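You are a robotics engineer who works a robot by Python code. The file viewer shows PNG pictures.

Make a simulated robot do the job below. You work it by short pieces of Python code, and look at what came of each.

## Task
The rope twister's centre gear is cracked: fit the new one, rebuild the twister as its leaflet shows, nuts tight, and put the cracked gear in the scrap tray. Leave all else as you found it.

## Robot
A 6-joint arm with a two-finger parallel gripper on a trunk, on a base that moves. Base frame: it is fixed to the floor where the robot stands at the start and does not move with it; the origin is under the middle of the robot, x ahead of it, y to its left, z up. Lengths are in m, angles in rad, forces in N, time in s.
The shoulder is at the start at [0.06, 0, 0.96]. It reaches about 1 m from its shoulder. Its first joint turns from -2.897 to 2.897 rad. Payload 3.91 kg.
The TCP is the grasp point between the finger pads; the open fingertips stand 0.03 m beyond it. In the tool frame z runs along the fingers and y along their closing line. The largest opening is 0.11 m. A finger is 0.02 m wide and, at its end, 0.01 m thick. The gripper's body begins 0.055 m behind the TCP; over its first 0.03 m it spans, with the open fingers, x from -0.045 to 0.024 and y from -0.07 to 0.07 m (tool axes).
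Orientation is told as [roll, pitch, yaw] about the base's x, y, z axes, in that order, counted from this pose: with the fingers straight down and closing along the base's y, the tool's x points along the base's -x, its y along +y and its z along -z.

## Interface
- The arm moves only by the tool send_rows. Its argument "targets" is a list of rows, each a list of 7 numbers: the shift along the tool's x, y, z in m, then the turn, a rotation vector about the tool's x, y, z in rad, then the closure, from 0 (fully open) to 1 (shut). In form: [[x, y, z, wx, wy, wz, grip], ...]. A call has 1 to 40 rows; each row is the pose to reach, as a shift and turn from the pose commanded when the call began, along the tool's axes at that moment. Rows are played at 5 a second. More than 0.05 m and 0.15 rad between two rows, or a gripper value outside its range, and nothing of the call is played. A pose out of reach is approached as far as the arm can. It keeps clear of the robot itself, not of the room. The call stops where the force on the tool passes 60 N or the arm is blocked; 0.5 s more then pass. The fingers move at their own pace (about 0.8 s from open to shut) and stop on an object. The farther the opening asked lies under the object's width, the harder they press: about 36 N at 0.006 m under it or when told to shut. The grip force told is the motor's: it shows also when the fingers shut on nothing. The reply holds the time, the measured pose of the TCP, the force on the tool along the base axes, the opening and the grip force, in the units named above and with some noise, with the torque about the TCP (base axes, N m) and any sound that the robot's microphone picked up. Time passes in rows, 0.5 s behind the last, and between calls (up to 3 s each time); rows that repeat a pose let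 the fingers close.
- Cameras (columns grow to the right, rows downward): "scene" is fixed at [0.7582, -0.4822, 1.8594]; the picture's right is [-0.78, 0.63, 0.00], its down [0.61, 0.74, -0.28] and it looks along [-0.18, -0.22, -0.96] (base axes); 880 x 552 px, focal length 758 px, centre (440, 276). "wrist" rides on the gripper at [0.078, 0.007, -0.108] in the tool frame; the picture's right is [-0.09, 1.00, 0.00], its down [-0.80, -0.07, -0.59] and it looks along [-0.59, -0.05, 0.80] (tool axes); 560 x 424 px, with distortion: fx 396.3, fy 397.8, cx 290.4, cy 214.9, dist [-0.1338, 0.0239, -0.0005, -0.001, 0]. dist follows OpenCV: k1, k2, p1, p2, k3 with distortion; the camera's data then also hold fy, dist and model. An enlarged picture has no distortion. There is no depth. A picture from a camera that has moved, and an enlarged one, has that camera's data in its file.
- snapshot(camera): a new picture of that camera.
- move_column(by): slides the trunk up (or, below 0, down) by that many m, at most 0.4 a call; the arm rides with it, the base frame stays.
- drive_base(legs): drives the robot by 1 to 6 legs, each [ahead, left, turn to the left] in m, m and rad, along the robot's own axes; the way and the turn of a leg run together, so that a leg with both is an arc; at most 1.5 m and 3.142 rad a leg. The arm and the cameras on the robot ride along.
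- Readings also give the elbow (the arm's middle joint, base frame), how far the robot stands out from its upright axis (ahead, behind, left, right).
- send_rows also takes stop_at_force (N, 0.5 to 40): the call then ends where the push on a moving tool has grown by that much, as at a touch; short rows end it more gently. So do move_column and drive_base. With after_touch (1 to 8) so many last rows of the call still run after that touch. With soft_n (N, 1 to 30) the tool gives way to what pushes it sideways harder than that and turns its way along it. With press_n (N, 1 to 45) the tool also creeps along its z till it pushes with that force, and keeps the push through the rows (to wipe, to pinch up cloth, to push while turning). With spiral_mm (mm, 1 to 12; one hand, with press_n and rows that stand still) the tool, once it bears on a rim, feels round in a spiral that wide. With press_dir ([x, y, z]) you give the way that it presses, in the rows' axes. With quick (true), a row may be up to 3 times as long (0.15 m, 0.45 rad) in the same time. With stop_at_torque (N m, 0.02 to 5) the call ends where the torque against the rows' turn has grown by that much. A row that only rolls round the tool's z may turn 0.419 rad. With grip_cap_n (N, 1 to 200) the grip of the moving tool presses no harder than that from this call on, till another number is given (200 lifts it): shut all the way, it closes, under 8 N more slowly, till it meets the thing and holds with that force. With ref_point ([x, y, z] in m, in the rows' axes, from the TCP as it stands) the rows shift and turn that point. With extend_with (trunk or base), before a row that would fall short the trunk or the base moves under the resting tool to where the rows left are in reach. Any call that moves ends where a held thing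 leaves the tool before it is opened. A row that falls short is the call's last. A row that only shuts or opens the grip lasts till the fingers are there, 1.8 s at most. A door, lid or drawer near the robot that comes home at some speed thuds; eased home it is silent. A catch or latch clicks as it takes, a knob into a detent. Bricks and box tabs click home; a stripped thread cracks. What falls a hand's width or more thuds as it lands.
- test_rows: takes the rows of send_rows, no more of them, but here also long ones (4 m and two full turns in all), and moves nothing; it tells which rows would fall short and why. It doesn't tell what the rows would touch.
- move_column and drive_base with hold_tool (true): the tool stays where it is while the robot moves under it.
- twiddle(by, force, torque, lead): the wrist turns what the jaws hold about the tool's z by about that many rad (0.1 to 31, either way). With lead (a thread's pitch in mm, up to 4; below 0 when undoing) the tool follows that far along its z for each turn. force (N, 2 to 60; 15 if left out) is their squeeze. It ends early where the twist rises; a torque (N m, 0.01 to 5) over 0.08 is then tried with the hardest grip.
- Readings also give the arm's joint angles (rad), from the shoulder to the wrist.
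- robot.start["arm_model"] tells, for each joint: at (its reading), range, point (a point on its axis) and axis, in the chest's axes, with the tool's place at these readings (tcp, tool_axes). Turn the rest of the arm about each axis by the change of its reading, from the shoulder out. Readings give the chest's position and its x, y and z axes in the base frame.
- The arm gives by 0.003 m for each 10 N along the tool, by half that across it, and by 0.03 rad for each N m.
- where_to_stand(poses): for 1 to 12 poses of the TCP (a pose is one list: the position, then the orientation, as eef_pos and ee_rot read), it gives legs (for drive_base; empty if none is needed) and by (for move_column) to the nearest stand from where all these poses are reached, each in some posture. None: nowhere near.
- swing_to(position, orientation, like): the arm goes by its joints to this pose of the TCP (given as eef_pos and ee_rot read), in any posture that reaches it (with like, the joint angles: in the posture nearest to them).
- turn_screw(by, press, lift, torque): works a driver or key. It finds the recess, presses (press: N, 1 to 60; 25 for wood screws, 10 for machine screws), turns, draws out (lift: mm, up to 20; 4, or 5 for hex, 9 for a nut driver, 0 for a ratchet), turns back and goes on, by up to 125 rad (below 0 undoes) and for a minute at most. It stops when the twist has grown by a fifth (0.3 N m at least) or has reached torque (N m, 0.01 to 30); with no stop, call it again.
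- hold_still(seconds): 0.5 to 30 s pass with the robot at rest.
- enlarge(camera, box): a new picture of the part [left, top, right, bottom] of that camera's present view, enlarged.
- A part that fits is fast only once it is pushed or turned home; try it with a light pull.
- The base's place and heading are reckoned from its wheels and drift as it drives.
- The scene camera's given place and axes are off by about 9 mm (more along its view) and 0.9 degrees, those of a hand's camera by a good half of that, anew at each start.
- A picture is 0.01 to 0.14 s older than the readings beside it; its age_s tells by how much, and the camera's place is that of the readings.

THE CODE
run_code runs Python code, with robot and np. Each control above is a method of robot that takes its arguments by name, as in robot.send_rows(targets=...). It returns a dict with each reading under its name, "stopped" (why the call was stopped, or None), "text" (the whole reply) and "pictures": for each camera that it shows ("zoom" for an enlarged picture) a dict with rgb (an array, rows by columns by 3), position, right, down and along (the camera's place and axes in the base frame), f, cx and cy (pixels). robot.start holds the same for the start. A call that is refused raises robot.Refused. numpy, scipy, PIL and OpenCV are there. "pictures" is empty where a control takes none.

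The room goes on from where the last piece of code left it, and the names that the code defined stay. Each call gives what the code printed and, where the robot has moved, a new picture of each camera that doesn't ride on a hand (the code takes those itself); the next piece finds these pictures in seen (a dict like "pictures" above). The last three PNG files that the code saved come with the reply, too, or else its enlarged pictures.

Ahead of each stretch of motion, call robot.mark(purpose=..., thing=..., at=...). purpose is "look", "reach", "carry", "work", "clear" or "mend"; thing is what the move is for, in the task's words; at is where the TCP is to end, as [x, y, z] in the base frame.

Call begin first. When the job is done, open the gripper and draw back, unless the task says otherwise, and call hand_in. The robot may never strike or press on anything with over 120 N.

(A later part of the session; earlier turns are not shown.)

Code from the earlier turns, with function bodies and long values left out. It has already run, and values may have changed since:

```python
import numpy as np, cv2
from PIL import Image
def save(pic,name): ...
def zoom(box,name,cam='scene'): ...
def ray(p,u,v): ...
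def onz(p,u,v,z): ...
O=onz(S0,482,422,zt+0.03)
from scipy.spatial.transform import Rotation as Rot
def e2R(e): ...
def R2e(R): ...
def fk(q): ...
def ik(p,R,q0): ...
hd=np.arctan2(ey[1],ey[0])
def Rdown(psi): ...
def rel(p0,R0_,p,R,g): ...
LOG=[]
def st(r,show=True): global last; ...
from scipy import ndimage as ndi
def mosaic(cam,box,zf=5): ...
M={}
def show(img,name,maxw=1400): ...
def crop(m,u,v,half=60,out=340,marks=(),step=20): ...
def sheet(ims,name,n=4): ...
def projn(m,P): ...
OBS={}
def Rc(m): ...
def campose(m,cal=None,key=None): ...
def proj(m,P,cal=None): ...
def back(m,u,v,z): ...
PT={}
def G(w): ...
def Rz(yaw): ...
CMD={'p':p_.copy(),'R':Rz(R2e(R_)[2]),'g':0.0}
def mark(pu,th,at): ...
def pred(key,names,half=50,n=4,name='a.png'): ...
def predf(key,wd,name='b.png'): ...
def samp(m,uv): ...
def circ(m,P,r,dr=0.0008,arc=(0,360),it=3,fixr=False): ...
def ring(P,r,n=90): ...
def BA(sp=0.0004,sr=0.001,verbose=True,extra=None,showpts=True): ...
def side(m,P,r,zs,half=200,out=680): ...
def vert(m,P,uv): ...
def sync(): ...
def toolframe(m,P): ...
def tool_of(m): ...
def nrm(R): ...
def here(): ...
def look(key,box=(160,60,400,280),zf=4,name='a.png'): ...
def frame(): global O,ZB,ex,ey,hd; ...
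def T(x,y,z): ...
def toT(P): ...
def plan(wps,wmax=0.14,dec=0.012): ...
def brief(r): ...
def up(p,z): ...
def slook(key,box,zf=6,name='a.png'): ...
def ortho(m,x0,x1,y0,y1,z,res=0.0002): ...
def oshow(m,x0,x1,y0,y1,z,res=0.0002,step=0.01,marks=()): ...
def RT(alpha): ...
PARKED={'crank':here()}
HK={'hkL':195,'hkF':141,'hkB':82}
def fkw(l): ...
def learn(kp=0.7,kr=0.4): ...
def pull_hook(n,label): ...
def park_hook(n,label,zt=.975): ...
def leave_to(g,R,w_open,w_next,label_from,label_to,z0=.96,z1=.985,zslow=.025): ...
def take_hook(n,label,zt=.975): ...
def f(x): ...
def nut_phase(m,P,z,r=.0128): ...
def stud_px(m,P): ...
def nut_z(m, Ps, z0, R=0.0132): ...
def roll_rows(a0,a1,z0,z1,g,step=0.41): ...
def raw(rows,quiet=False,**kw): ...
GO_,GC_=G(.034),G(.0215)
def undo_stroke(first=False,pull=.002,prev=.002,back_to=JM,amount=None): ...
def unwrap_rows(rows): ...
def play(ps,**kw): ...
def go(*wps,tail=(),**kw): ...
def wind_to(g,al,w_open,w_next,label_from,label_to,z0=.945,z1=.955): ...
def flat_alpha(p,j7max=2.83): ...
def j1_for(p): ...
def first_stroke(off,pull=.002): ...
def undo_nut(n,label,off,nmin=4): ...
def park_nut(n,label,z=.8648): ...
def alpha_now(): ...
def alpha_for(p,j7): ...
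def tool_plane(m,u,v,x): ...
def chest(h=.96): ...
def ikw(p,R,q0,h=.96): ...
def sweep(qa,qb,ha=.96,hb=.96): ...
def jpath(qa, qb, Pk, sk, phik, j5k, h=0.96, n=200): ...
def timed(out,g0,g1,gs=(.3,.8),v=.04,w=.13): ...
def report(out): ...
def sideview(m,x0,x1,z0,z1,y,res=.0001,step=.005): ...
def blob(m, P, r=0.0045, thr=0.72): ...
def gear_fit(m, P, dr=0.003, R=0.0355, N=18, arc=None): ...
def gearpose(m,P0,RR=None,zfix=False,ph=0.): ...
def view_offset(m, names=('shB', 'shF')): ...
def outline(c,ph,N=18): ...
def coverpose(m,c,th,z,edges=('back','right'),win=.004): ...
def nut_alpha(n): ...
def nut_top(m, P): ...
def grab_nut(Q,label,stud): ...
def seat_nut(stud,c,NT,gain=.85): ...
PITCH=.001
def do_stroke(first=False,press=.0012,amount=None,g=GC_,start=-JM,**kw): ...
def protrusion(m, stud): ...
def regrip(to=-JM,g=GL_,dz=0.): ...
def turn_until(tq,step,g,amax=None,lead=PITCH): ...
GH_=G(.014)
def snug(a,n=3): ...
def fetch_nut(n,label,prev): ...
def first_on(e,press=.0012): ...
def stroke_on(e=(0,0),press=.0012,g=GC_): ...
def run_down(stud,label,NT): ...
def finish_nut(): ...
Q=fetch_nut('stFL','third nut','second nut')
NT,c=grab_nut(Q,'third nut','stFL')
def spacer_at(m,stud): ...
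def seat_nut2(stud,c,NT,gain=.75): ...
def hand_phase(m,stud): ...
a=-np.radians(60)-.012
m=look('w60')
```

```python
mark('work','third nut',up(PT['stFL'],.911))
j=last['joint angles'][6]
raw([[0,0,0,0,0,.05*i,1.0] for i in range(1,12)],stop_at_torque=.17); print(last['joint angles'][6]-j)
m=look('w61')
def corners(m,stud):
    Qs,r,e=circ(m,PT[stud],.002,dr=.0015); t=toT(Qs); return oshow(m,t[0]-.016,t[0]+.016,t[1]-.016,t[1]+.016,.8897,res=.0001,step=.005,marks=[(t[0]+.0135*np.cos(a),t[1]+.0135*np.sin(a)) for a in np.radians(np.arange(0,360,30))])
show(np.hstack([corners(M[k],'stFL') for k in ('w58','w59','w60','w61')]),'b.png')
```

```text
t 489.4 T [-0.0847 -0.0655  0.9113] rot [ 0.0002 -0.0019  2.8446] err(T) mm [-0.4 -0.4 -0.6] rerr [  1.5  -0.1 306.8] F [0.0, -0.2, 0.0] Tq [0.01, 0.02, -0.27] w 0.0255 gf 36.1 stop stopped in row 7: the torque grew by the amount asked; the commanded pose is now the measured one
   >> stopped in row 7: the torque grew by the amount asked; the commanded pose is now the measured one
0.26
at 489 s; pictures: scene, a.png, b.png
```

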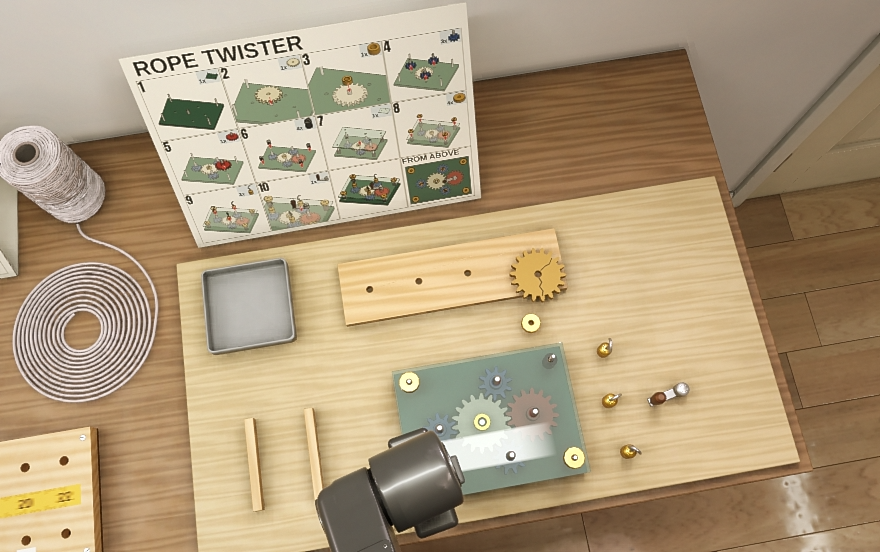

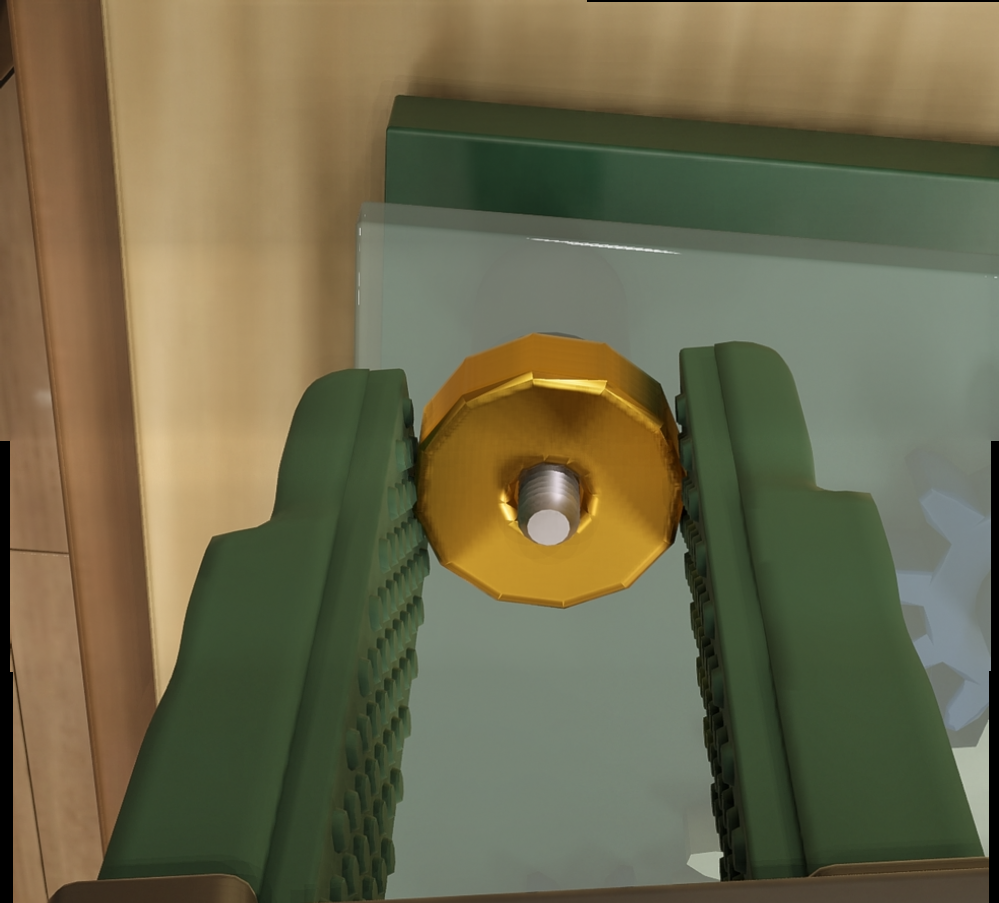

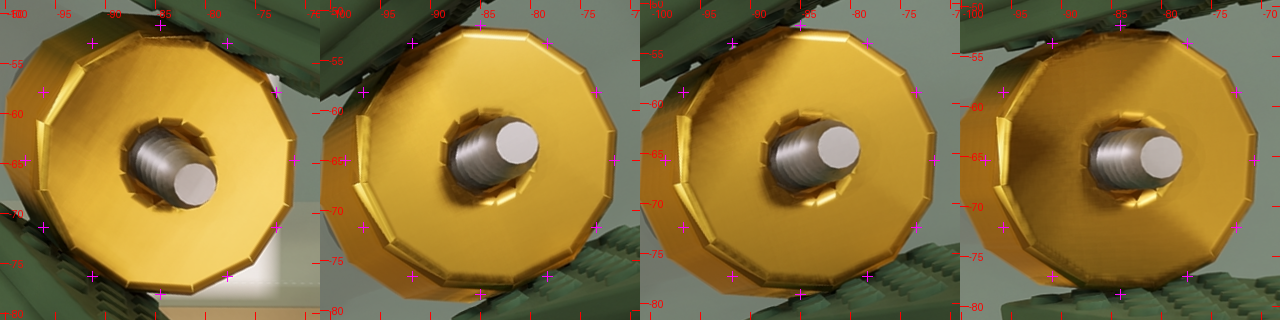

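```python
CMD['R']=CMD['R']@Rot.from_rotvec([0,0,0]).as_matrix()
raw([[0,0,0,0,0,.015,1.0]])
Q=fetch_nut('stBR','fourth nut','third nut')
NT,c=grab_nut(Q,'fourth nut','stBR')
Qs,e=spacer_at(M['hover_stBR'],'stBR'); print(((toT(Qs)-toT(PT['stBR']))*1e3).round(2),e)
```

```text
t 489.9 T [-0.0849 -0.0654  0.9113] rot [ 0.0001 -0.0021  2.8448] err(T) mm [-0.2  0.  -0. ] rerr [ 0.1  0.1 15.1] F [1.5, -0.5, -1.0] Tq [0.13, 0.04, 0.14] w 0.0255 gf 36.4 stop None
t 490.8 T [-0.0844 -0.0647  0.9111] rot [ 0.0003 -0.002   2.8365] err(T) mm [ 0.4  0.7 -0.2] rerr [-0.1  0.1  6.9] F [-0.3, 0.0, 0.4] Tq [0.01, 0.04, -0.03] w 0.0362 gf 0.0 stop None
   >> mean force: [0.17, -0.21, -0.25]
t 494.5 T [0.0939 0.1236 0.8776] rot [-0.0023 -0.0027  0.6687] err(T) mm [-0.  -0.4  0.1] rerr [-0.2 -3.5  6.1] F [-0.4, -0.4, 0.7] Tq [0.0, 0.01, -0.01] w 0.0371 gf 0.1 stop None
nut [0.0932 0.1232 0.8445] 0.10743647530124831 [-0.5463 -0.3693 33.0854]
t 496.3 T [0.0926 0.1237 0.8648] rot [-0.0042  0.003   0.6676] err(T) mm [-0.6  0.5  0. ] rerr [-5.2 -0.3  2.6] F [0.1, -0.3, -0.8] Tq [0.01, -0.02, 0.03] w 0.0259 gf 21.5 stop None
in hand [ 0.0203 -0.465  20.3122]
t 498.4 T [0.1044 0.0656 0.9328] rot [0.0027 0.0004 0.6493] err(T) mm [-0.9  1.1 -0.3] rerr [1.9 2.  6.6] F [-0.3, 0.4, -0.3] Tq [-0.05, 0.0, -0.03] w 0.0259 gf 20.8 stop None
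nut-stud mm [-0.82  1.08 16.22] -2.813
[ -0.46  -0.34 -24.25] 0.07468290767142785
at 498 s; pictures: scene, a.png
```

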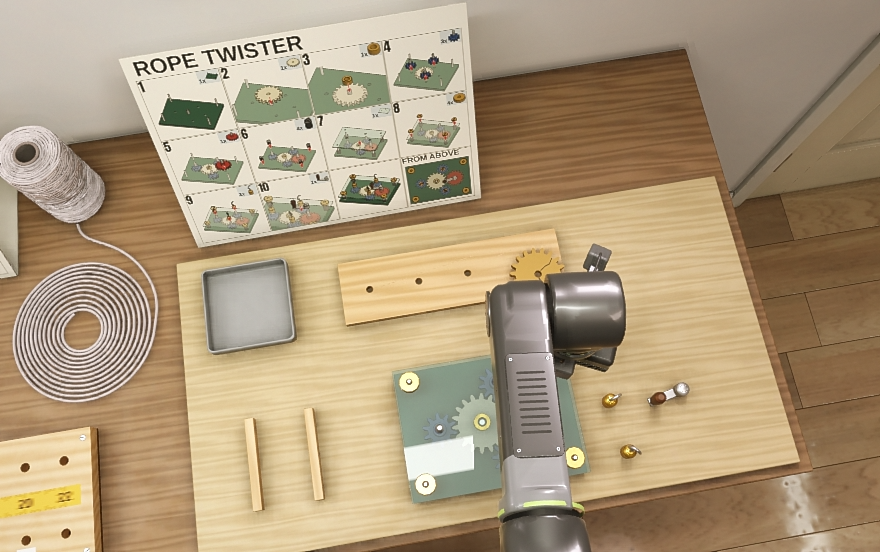

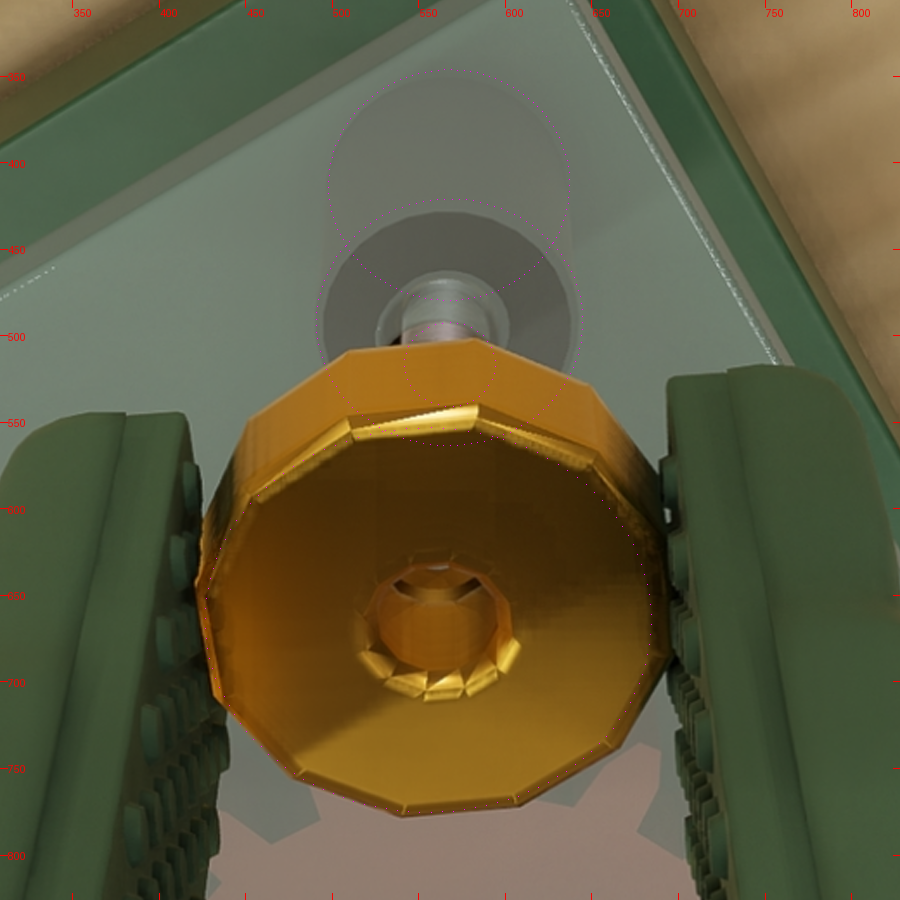

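```python
NT[1]=0; m=M['hover_stBR']; c=m['tp']+m['tR']@NT
assert seat_nut2('stBR',c,NT)
def run_down(stud,label,NT):
    mark('work',label,up(PT[stud],.911))
    pr=float(np.clip(.0012-(here()[0][2]-CMD['p'][2]),-.001,.0012)) if not last['stopped'] else .001
    t=first_on(NT[:2],press=pr)
    t+=stroke_on(NT[:2]*.8,press=.0008)
    for i in range(2): t+=stroke_on(press=.0008)
    m=look('nut2'); print('turns',t/6.283,'prot',protrusion(m,stud),here()[0][2]); return t
turned=run_down('stBR','fourth nut',NT)
```

```text
shift [-0.04 -0.91  0.  ]
t 500.5 T [0.1046 0.0638 0.9148] rot [0.0064 0.0007 0.6505] err(T) mm [-0.6  0.2  3.2] rerr [4.7 4.5 7.8] F [-1.1, 1.7, -0.2] Tq [0.03, 0.02, -0.01] w 0.0259 gf 21.0 stop stopped in row 7: the force on the tool changed by as much as was asked; the commanded pose now lies on the row's line, as far along as the tool got
   >> stopped in row 7: the force on the tool changed by as much as was asked; the commanded pose now lies on the row's line, as far along as the tool got
nut top z 0.894492500448235
t 504.1 T [0.1046 0.0641 0.9136] rot [ 0.0015 -0.0028  1.3116] err(T) mm [-0.7  0.4  0.7] rerr [ 3.   0.8 -2.3] F [-1.9, 4.1, 0.7] Tq [0.15, -0.06, 0.04] w 0.0259 gf 20.7 stop None
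t 513.0 T [0.1049 0.0639 0.9134] rot [-0.001  -0.0019  1.3237] err(T) mm [-0.3  0.1  1.4] rerr [ 1.6 -1.5  1.8] F [-0.8, 3.7, -0.5] Tq [0.15, -0.08, 0.05] w 0.0258 gf 24.3 stop None
t 521.1 T [0.1055 0.0647 0.9126] rot [ 0.0011 -0.0017  1.3142] err(T) mm [0.2 1.  1.5] rerr [ 2.   0.7 -0.7] F [-1.5, 1.3, 2.7] Tq [-0.03, 0.02, 0.02] w 0.0258 gf 23.4 stop None
t 529.0 T [0.1048 0.0644 0.9118] rot [0.0001 0.0004 1.3167] err(T) mm [-0.5  0.6  1.5] rerr [-0.3  0.2 -1.2] F [-0.5, -3.1, 2.6] Tq [0.0, 0.03, 0.04] w 0.0258 gf 24.7 stop None
turns 3.5670857870444053 prot (np.float64(4.622361250564144), np.float64(0.002), 0.01, 0.14) 0.9117797414341523
at 529 s; pictures: scene, a.png
```

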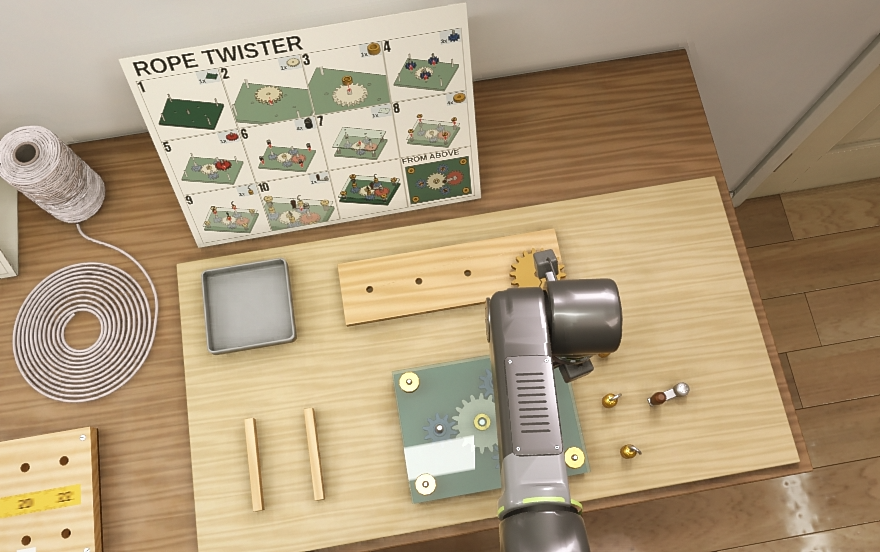

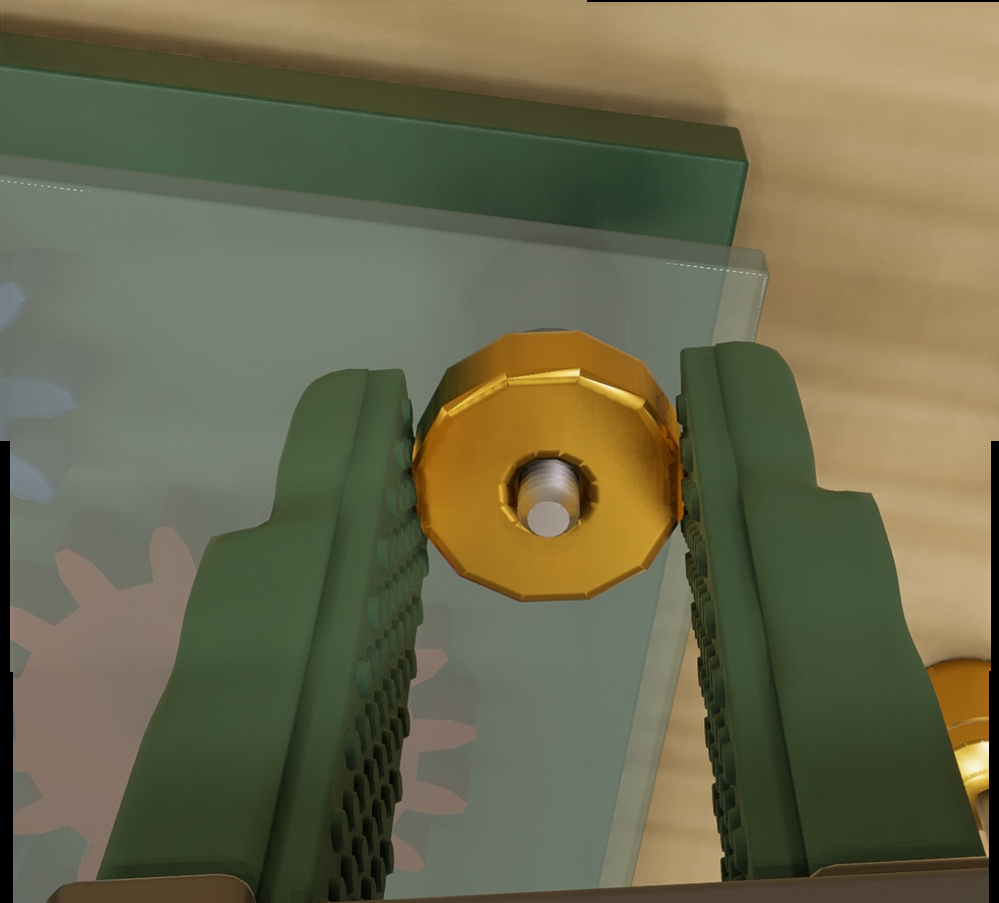

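```python
regrip(to=last['joint angles'][6]-5.48,g=GH_,dz=-.0005)
m=look('w62',name='b.png')
j=last['joint angles'][6]; angs=list(np.cumsum([.15,.35,.4,.4,.4,.35,.3,.25,.2,.15,.12,.1,.08,.05]))
raw([[0,0,PITCH*min(a,3)/6.283,0,0,a,GH_] for a in angs],stop_at_torque=.46); print('turned',last['joint angles'][6]-j)
tz=last['torque'][2]
if last['stopped']: tz=snug(.04,2)
elif tz<.37: tz=snug(float(np.clip((.41-tz)/.55,.05,.25)),3)
m=look('w63'); print(protrusion(m,'stBR'))
```

```text
t 534.2 T [0.1054 0.0641 0.9117] rot [-0.0033  0.0023  0.517 ] err(T) mm [0.2 0.3 0.9] rerr [-4.   0.4  2.3] F [0.0, -0.6, 0.5] Tq [0.02, 0.05, 0.01] w 0.0255 gf 36.3 stop None
t 538.1 T [0.1043 0.0648 0.9116] rot [-0.0014 -0.0007 -2.7709] err(T) mm [-1.   1.   1.4] rerr [ 1.   1.1 14.4] F [-2.0, 2.1, 3.0] Tq [0.01, 0.03, 0.33] w 0.0257 gf 35.8 stop None
turned 3.293
t 539.0 T [0.1042 0.0645 0.9112] rot [-0.0012 -0.0025 -2.9225] err(T) mm [-1.   0.8  0.9] rerr [0.7 2.7 8.3] F [0.6, 1.9, 3.1] Tq [0.04, 0.02, 0.2] w 0.0251 gf 35.9 stop None
  dj7 0.152 Tz 0.2
(np.float64(6.033386418741071), np.float64(0.002), 0.01, 0.16)
at 539 s; pictures: scene, b.png, a.png
```

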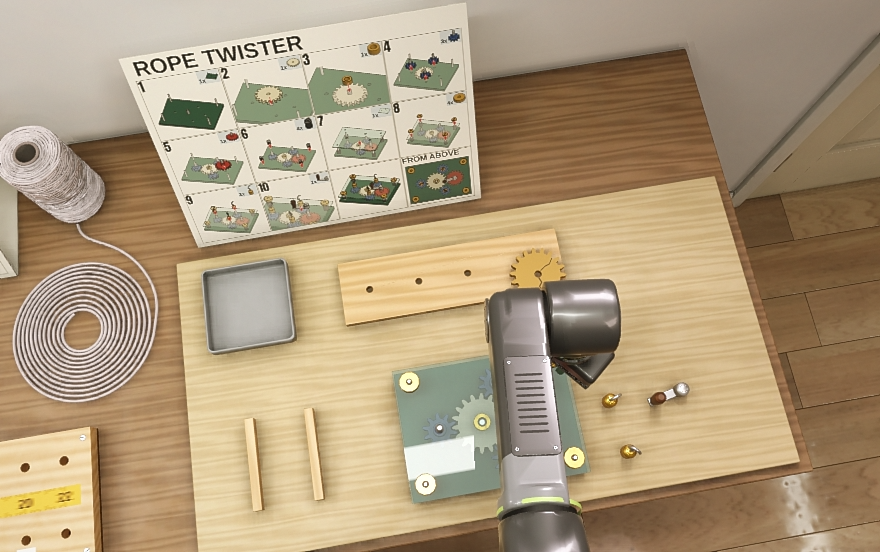

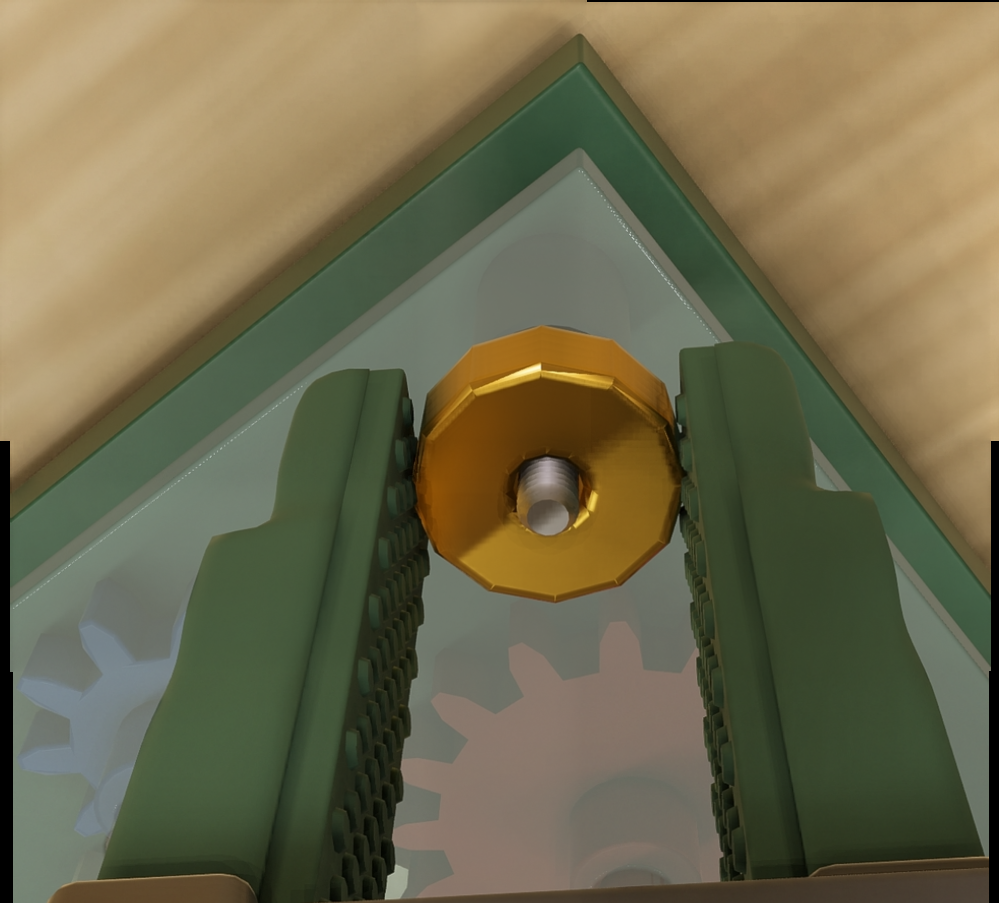

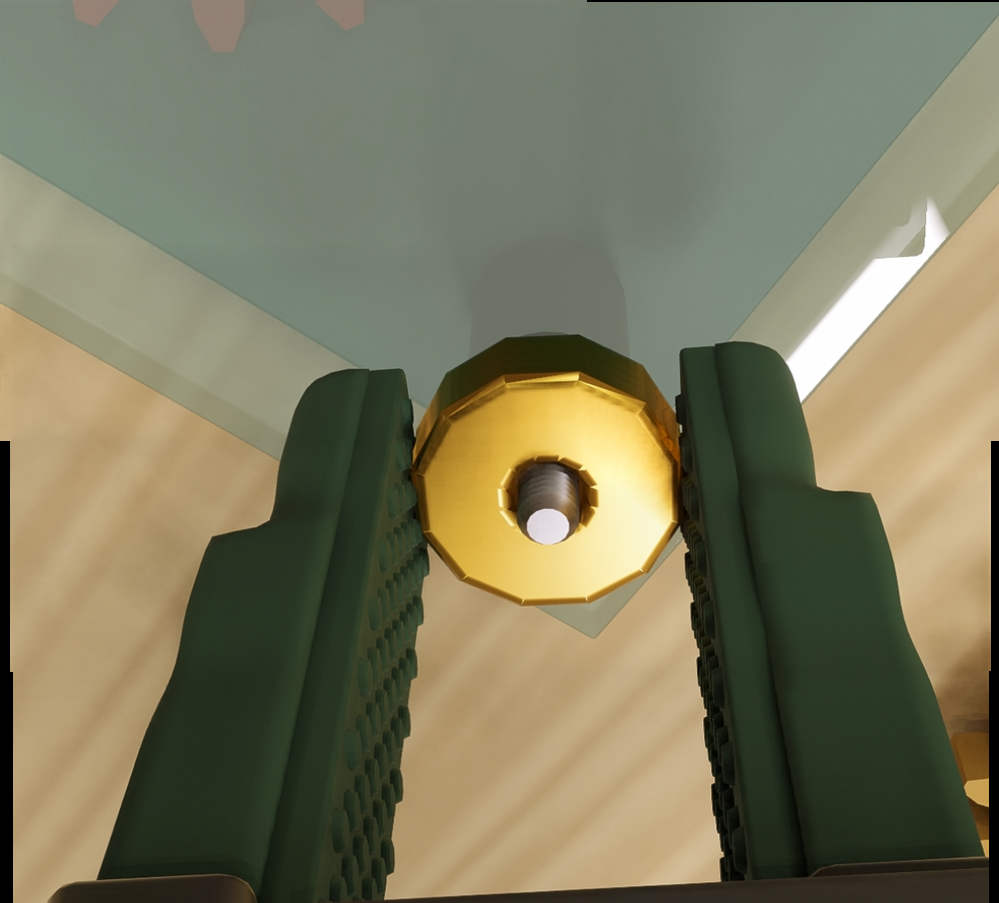

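```python
def body_fit(m,P,hb=.0217,r=.009):
    # axis of an upright 18 mm body with its top at P: from the near bottom rim and the far shoulder
    c,_=campose(m); away=np.degrees(np.arctan2(*(P-c)[[1,0]])); P=np.array(P)
    Qb,_,e1=circ(m,P-[0,0,hb],r,dr=.002,arc=(away+180-65,away+180+65),fixr=True)
    return Qb+[0,0,hb],e1
for k,n in (('w3','hub'),('w6','hkL'),('w8','hkF'),('w9','hkB')):
    Qb,e=body_fit(M[k],PT[n]); print(k,((toT(Qb)-toT(PT[n]))*1e3).round(2),e, ((toT(back(M[k],*OBS[k][n],PT[n][2]))-toT(PT[n]))*1e3).round(2))
S=M['s16']; HP={}
for n in ('hkB','hkF','hkL'):
    P=up(PARKED[n][0],.8515); Q,r,e=circ(S,P,.009,dr=.002); HP[n]=up(Q,.8544); print(n,toT(P),toT(Q),r,e)
show(oshow(S,.16,.21,-.09,.09,.8515,res=.00018,marks=[toT(HP[n]) for n in HP]),'b.png')
def to_hook(n,label,prev,w_open=.036,z0=.95,z1=.955):
    learn(.4,0); p0=CMD['p'].copy(); mark('clear',prev,p0); play([(p0,CMD['R'],G(w_open))]); learn(.4,.5)
    g=up(HP[n],.8668); p0=CMD['p'].copy(); mark('reach',label,g)
    go(dict(p=up(p0,z0),v=.035,r=.02),dict(p=up(g,z1),R=RT(HK[n]),g=G(.034),r=.015),dict(p=g+[0,0,.025],v=.03),dict(p=g,v=.012))
    m=look('hook_over'); Q,e=body_fit(m,HP[n]); print('hook',toT(Q),e,toolframe(m,Q)*1e3); return Q
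Q=to_hook('hkB','back hook','fourth nut')
```

```text
w3 [-0.21  0.04  0.  ] 0.012623311134730902 [-0.01 -0.07  0.  ]
w6 [-0.17  0.    0.  ] 0.018827040904858407 [-0.02  0.02  0.  ]
w8 [-0.06  0.27  0.  ] 0.018688700263349605 [0.05 0.05 0.  ]
w9 [0.13 0.36 0.  ] 0.0168653268100492 [-0.01 -0.04  0.  ]
hkB [0.1844 0.0703 0.8515] [0.1853 0.0697 0.8515] 0.008923323358505368 0.038794034434264595
hkF [ 0.186  -0.0687  0.8515] [ 0.1851 -0.0683  0.8515] 0.008931915701009407 0.03248825816165659
hkL [0.1759 0.0011 0.8515] [0.1762 0.0008 0.8515] 0.008928248566250971 0.025480500101283138
t 539.8 T [0.1053 0.0643 0.9103] rot [-0.0016 -0.0023 -2.9265] err(T) mm [ 0.4  0.2 -0.4] rerr [1.1 2.6 4.3] F [-0.7, 0.3, 1.2] Tq [0.01, 0.02, 0.02] w 0.0363 gf 0.2 stop None
   >> mean force: [0.0, 0.63, 1.08]
t 542.9 T [0.1862 0.0694 0.8674] rot [ 0.0045 -0.004  -2.1722] err(T) mm [ 0.9 -0.3  0.6] rerr [-5.9 -1.5 -0.2] F [0.5, 0.0, -0.4] Tq [-0.02, 0.02, -0.01] w 0.0342 gf 0.1 stop None
hook [0.1859 0.0699 0.8544] 0.051804781412438536 [-0.3694  0.258  12.9882]
at 543 s; pictures: scene, b.png, a.png
```

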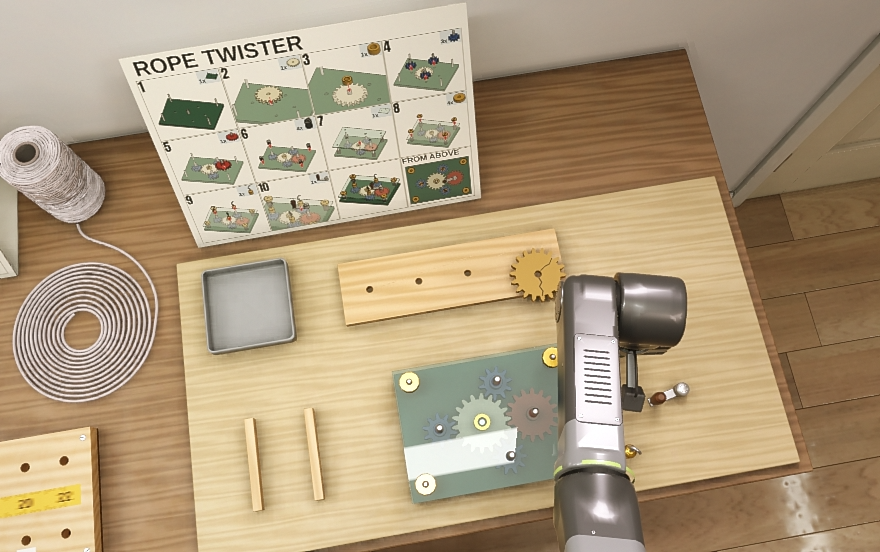

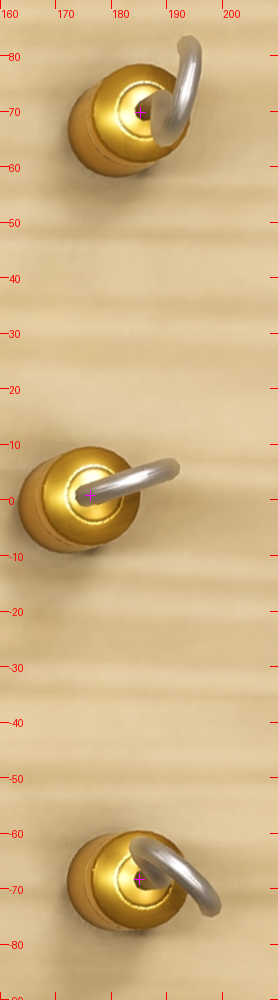

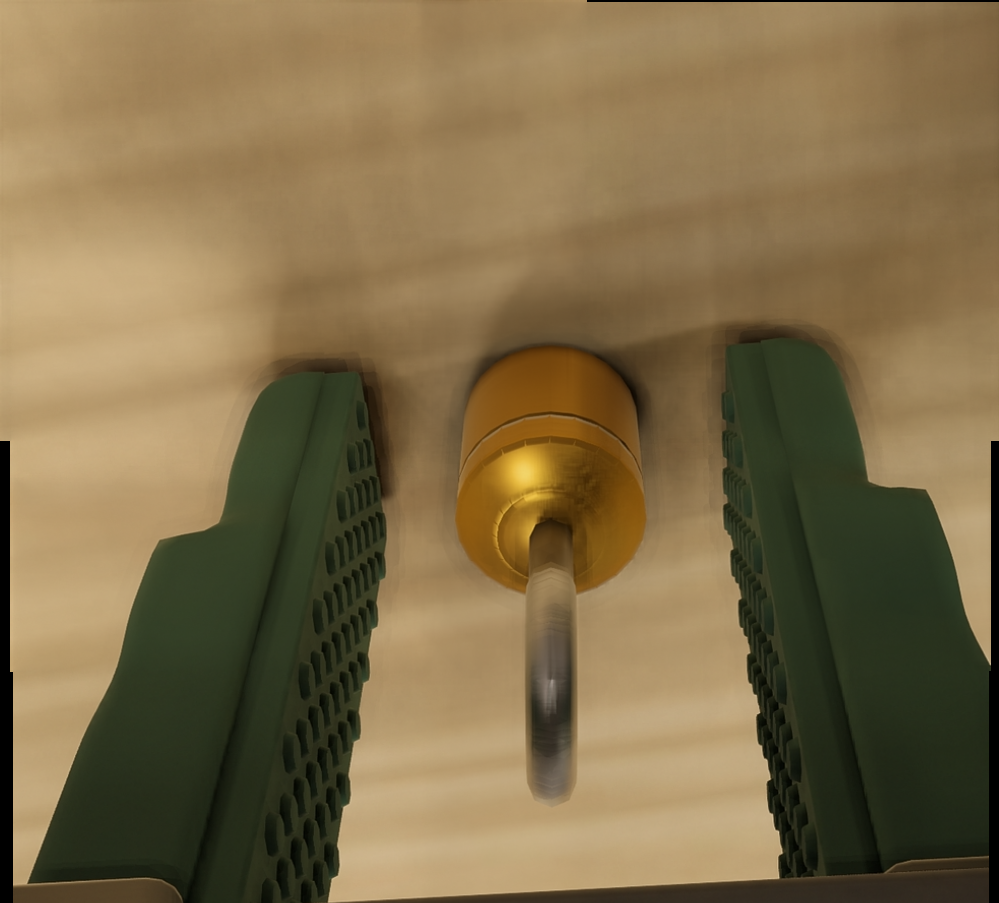

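```python
import inspect
s=robot.snapshot(camera='scene'); Image.fromarray(s['pictures']['scene']['rgb']).save('sc.png')
w=robot.snapshot(camera='wrist'); Image.fromarray(w['pictures']['wrist']['rgb']).resize((1120,848)).save('wr.png')
print(w['text'])
print(PARKED)
```

```text
taken
{'crank': (array([ 0.4393, -0.4159,  0.8645]), array([[-0.9635,  0.2676,  0.0031],
       [ 0.2676,  0.9635, -0.0016],
       [-0.0034, -0.0007, -1.    ]])), 'hkL': (array([ 0.527 , -0.4624,  0.8674]), array([[-0.98  ,  0.1992,  0.0005],
       [ 0.1992,  0.98  ,  0.0028],
       [ 0.    ,  0.0028, -1.    ]])), 'hkF': (array([ 0.549 , -0.3954,  0.8666]), array([[-0.4181,  0.9084,  0.0011],
       [ 0.9084,  0.4181,  0.0006],
       [ 0.    ,  0.0013, -1.    ]])), 'hkB': (array([ 0.4886, -0.5206,  0.8673]), array([[ 0.5642,  0.8256,  0.0026],
       [ 0.8256, -0.5642, -0.0001],
       [ 0.0013,  0.0022, -1.    ]])), 'stBR': (array([ 0.5469, -0.6091,  0.8647]), array([[-0.8075, -0.5898,  0.0016],
       [-0.5898,  0.8075, -0.0013],
       [-0.0005, -0.002 , -1.    ]])), 'stFR': (array([ 0.5994, -0.6347,  0.8665]), array([[-0.87  , -0.4931, -0.0026],
       [-0.4931,  0.87  ,  0.001 ],
       [ 0.0017,  0.0021, -1.    ]])), 'stFL': (array([ 0.651 , -0.6588,  0.8646]), array([[-0.6575, -0.7534, -0.0027],
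       [-0.7534,  0.6575, -0.0014],
       [ 0.0028,  0.0011, -1.    ]])), 'stBL': (array([ 0.7063, -0.6878,  0.8643]), array([[-0.5835, -0.8121,  0.0016],
       [-0.8121,  0.5835, -0.0007],
       [-0.0003, -0.0017, -1.    ]])), 'cover': (array([ 0.9914, -0.5523,  0.8508]), array([[-0.8976, -0.004 , -0.4407],
       [ 0.4407, -0.0114, -0.8976],
       [-0.0014, -0.9999,  0.012 ]])), 'collar': (array([ 0.7632, -0.6881,  0.8646]), array([[-0.8968,  0.4424,  0.0047],
       [ 0.4424,  0.8968,  0.0009],
       [-0.0038,  0.0029, -1.    ]])), 'old': (array([ 0.5433, -0.7043,  0.9094]), array([[-0.8954,  0.4452,  0.0071],
       [ 0.4452,  0.8954, -0.0016],
       [-0.0071,  0.0017, -1.    ]]))}
at 543 s; pictures: sc.png, wr.png
```

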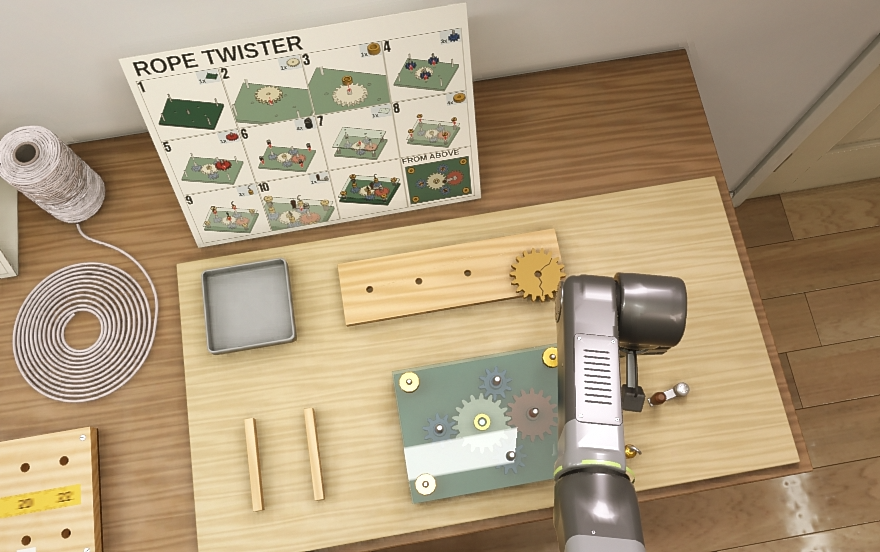

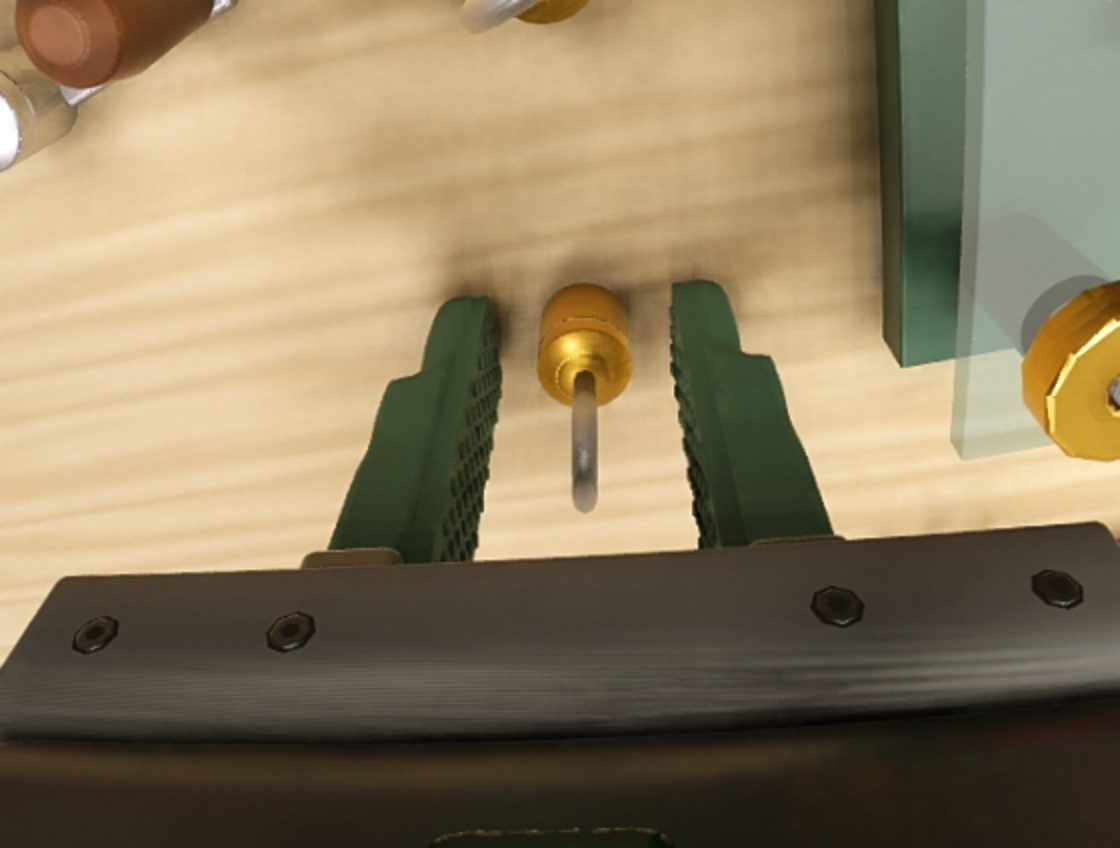

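```python
m=slook('leaf',(190,150,490,250),6,'a.png')
m=slook('s17',(385,345,565,505),6,'b.png')
for n in ['shB','shF','shL','shR']:
    P,r=blob(m,PT[n]); print(n,toT(P),(toT(P)-toT(PT[n]))*1e3,r)
for k in ['s2','s4','s5','s6','s7','s12','s16']:
    try:
        print(k,[np.round((toT(blob(M[k],PT[n])[0])-toT(PT[n]))[:2]*1e3,2) for n in ['shB','shF','shL','shR']])
    except Exception as e: print(k,e)
```

```text
shB [0.028  0.0485 0.8934] [-0.2358 -0.0203  0.    ] 0.002680197447288669
shF [ 0.0278 -0.0484  0.8934] [-0.5512 -0.1341  0.    ] 0.0026190796183508222
shL [-0.056   0.0001  0.8934] [0.0226 0.0429 0.    ] 0.0026979531727418537
shR [ 0.0678 -0.0004  0.8934] [-0.0591 -0.1686  0.    ] 0.0025792783140330604
s2 [array([-2.4 , -0.07]), array([2.16, 2.63]), array([-0.59,  3.53]), array([-0.43,  0.14])]
s4 [array([0.02, 0.29]), array([-0.02,  0.21]), array([-0.32,  0.19]), array([-0.31,  0.03])]
s5 [array([0.02, 0.3 ]), array([-0.02,  0.21]), array([-0.32,  0.2 ]), array([-0.3 ,  0.04])]
s6 [array([0.04, 0.  ]), array([-0.01, -0.06]), array([ 0.01, -0.  ]), array([-0., -0.])]
s7 [array([ 0.04, -0.  ]), array([ 0.  , -0.05]), array([ 0., -0.]), array([ 0., -0.])]
s12 attempt to get argmax of an empty sequence
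s16 [array([-0.3 , -0.01]), array([-0.51, -0.04]), array([0., 0.]), array([-0.02, -0.  ])]
at 543 s; pictures: a.png, b.png
```

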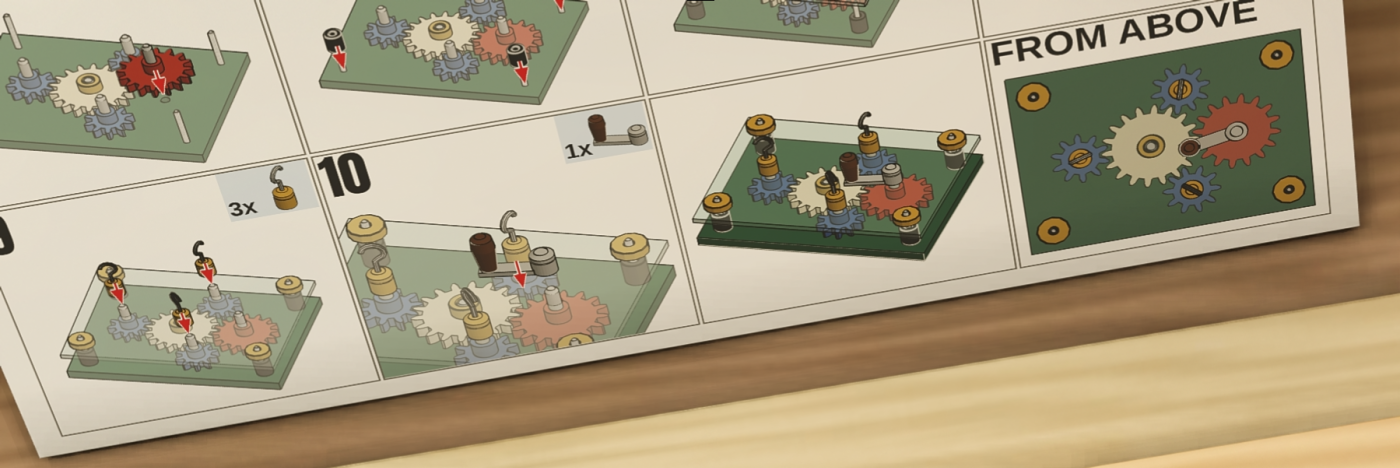

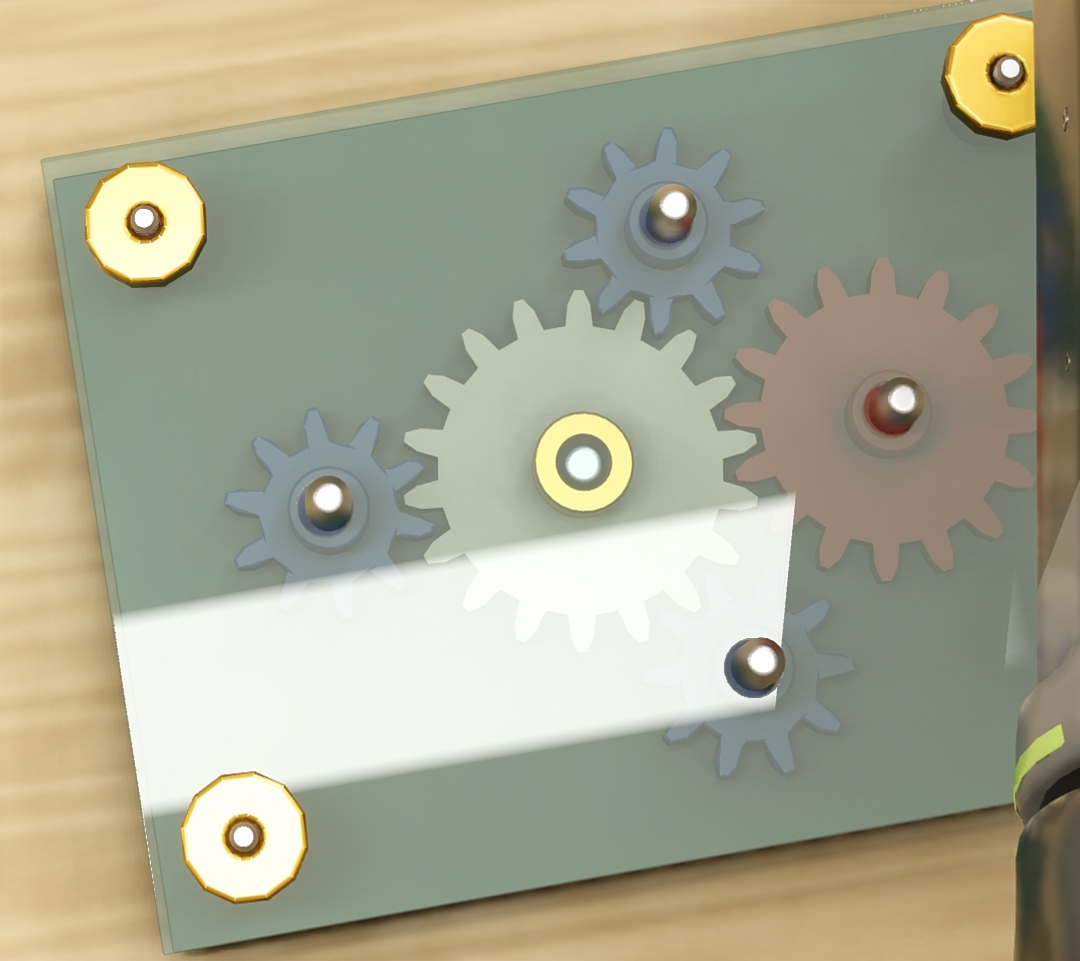

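```python
PT0=dict(PT)
for n in ['shB','shF','shL','shR']: PT[n]=(blob(M['s17'],PT0[n])[0]+blob(M['s16'],PT0[n])[0])/2
def grip_part(label,Ptop,hb=.0217):
    mark('reach',label,CMD['p']); play([(CMD['p'],CMD['R'],G(.008))])
    m=look('part_in'); Q,e=body_fit(m,Ptop,hb); o=toolframe(m,Q); print('in hand',o*1e3,e); learn(.7,0); return o
def carry_over(label,sh,R,o,z0=.95,z1=.95,gap=.0035,hb=.0217):
    g=PT[sh]+[0,0,gap+hb]-R@o; p0=CMD['p'].copy(); mark('carry',label,g)
    go(dict(p=up(p0,z0),v=.035,r=.025),dict(p=up(g,z1),R=R,r=.012),dict(p=g,v=.012)); return g
oH=grip_part('back hook',Q); print(last['width'])
if .015<last['width']<.019 and np.hypot(*oH[:2])<.002:
    g=carry_over('back hook','shB',RT(82),oH)
    m=look('hover_shB',(60,0,500,300),3); print(toT(g),toT(here()[0]))
```

```text
t 543.6 T [0.1845 0.0695 0.8666] rot [ 0.0068 -0.0012 -2.1709] err(T) mm [-0.8 -0.2 -0.2] rerr [-4.8 -4.9  1.1] F [0.5, -0.5, 0.5] Tq [0.0, 0.02, -0.01] w 0.017 gf 29.4 stop None
   >> mean force: [-0.07, 0.08, -0.47]
in hand [-0.0494  0.1219 12.2201] 0.03325269581659417
0.017
t 546.1 T [0.0288 0.0461 0.931 ] rot [ 0.0051 -0.002  -2.1719] err(T) mm [ 0.8 -2.3  0.2] rerr [-4.6 -3.   0. ] F [-0.5, 0.3, -0.2] Tq [0.01, 0.0, 0.0] w 0.017 gf 30.0 stop None
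[0.0281 0.0484 0.9309] [0.0288 0.0461 0.931 ]
at 546 s; pictures: scene, a.png
```

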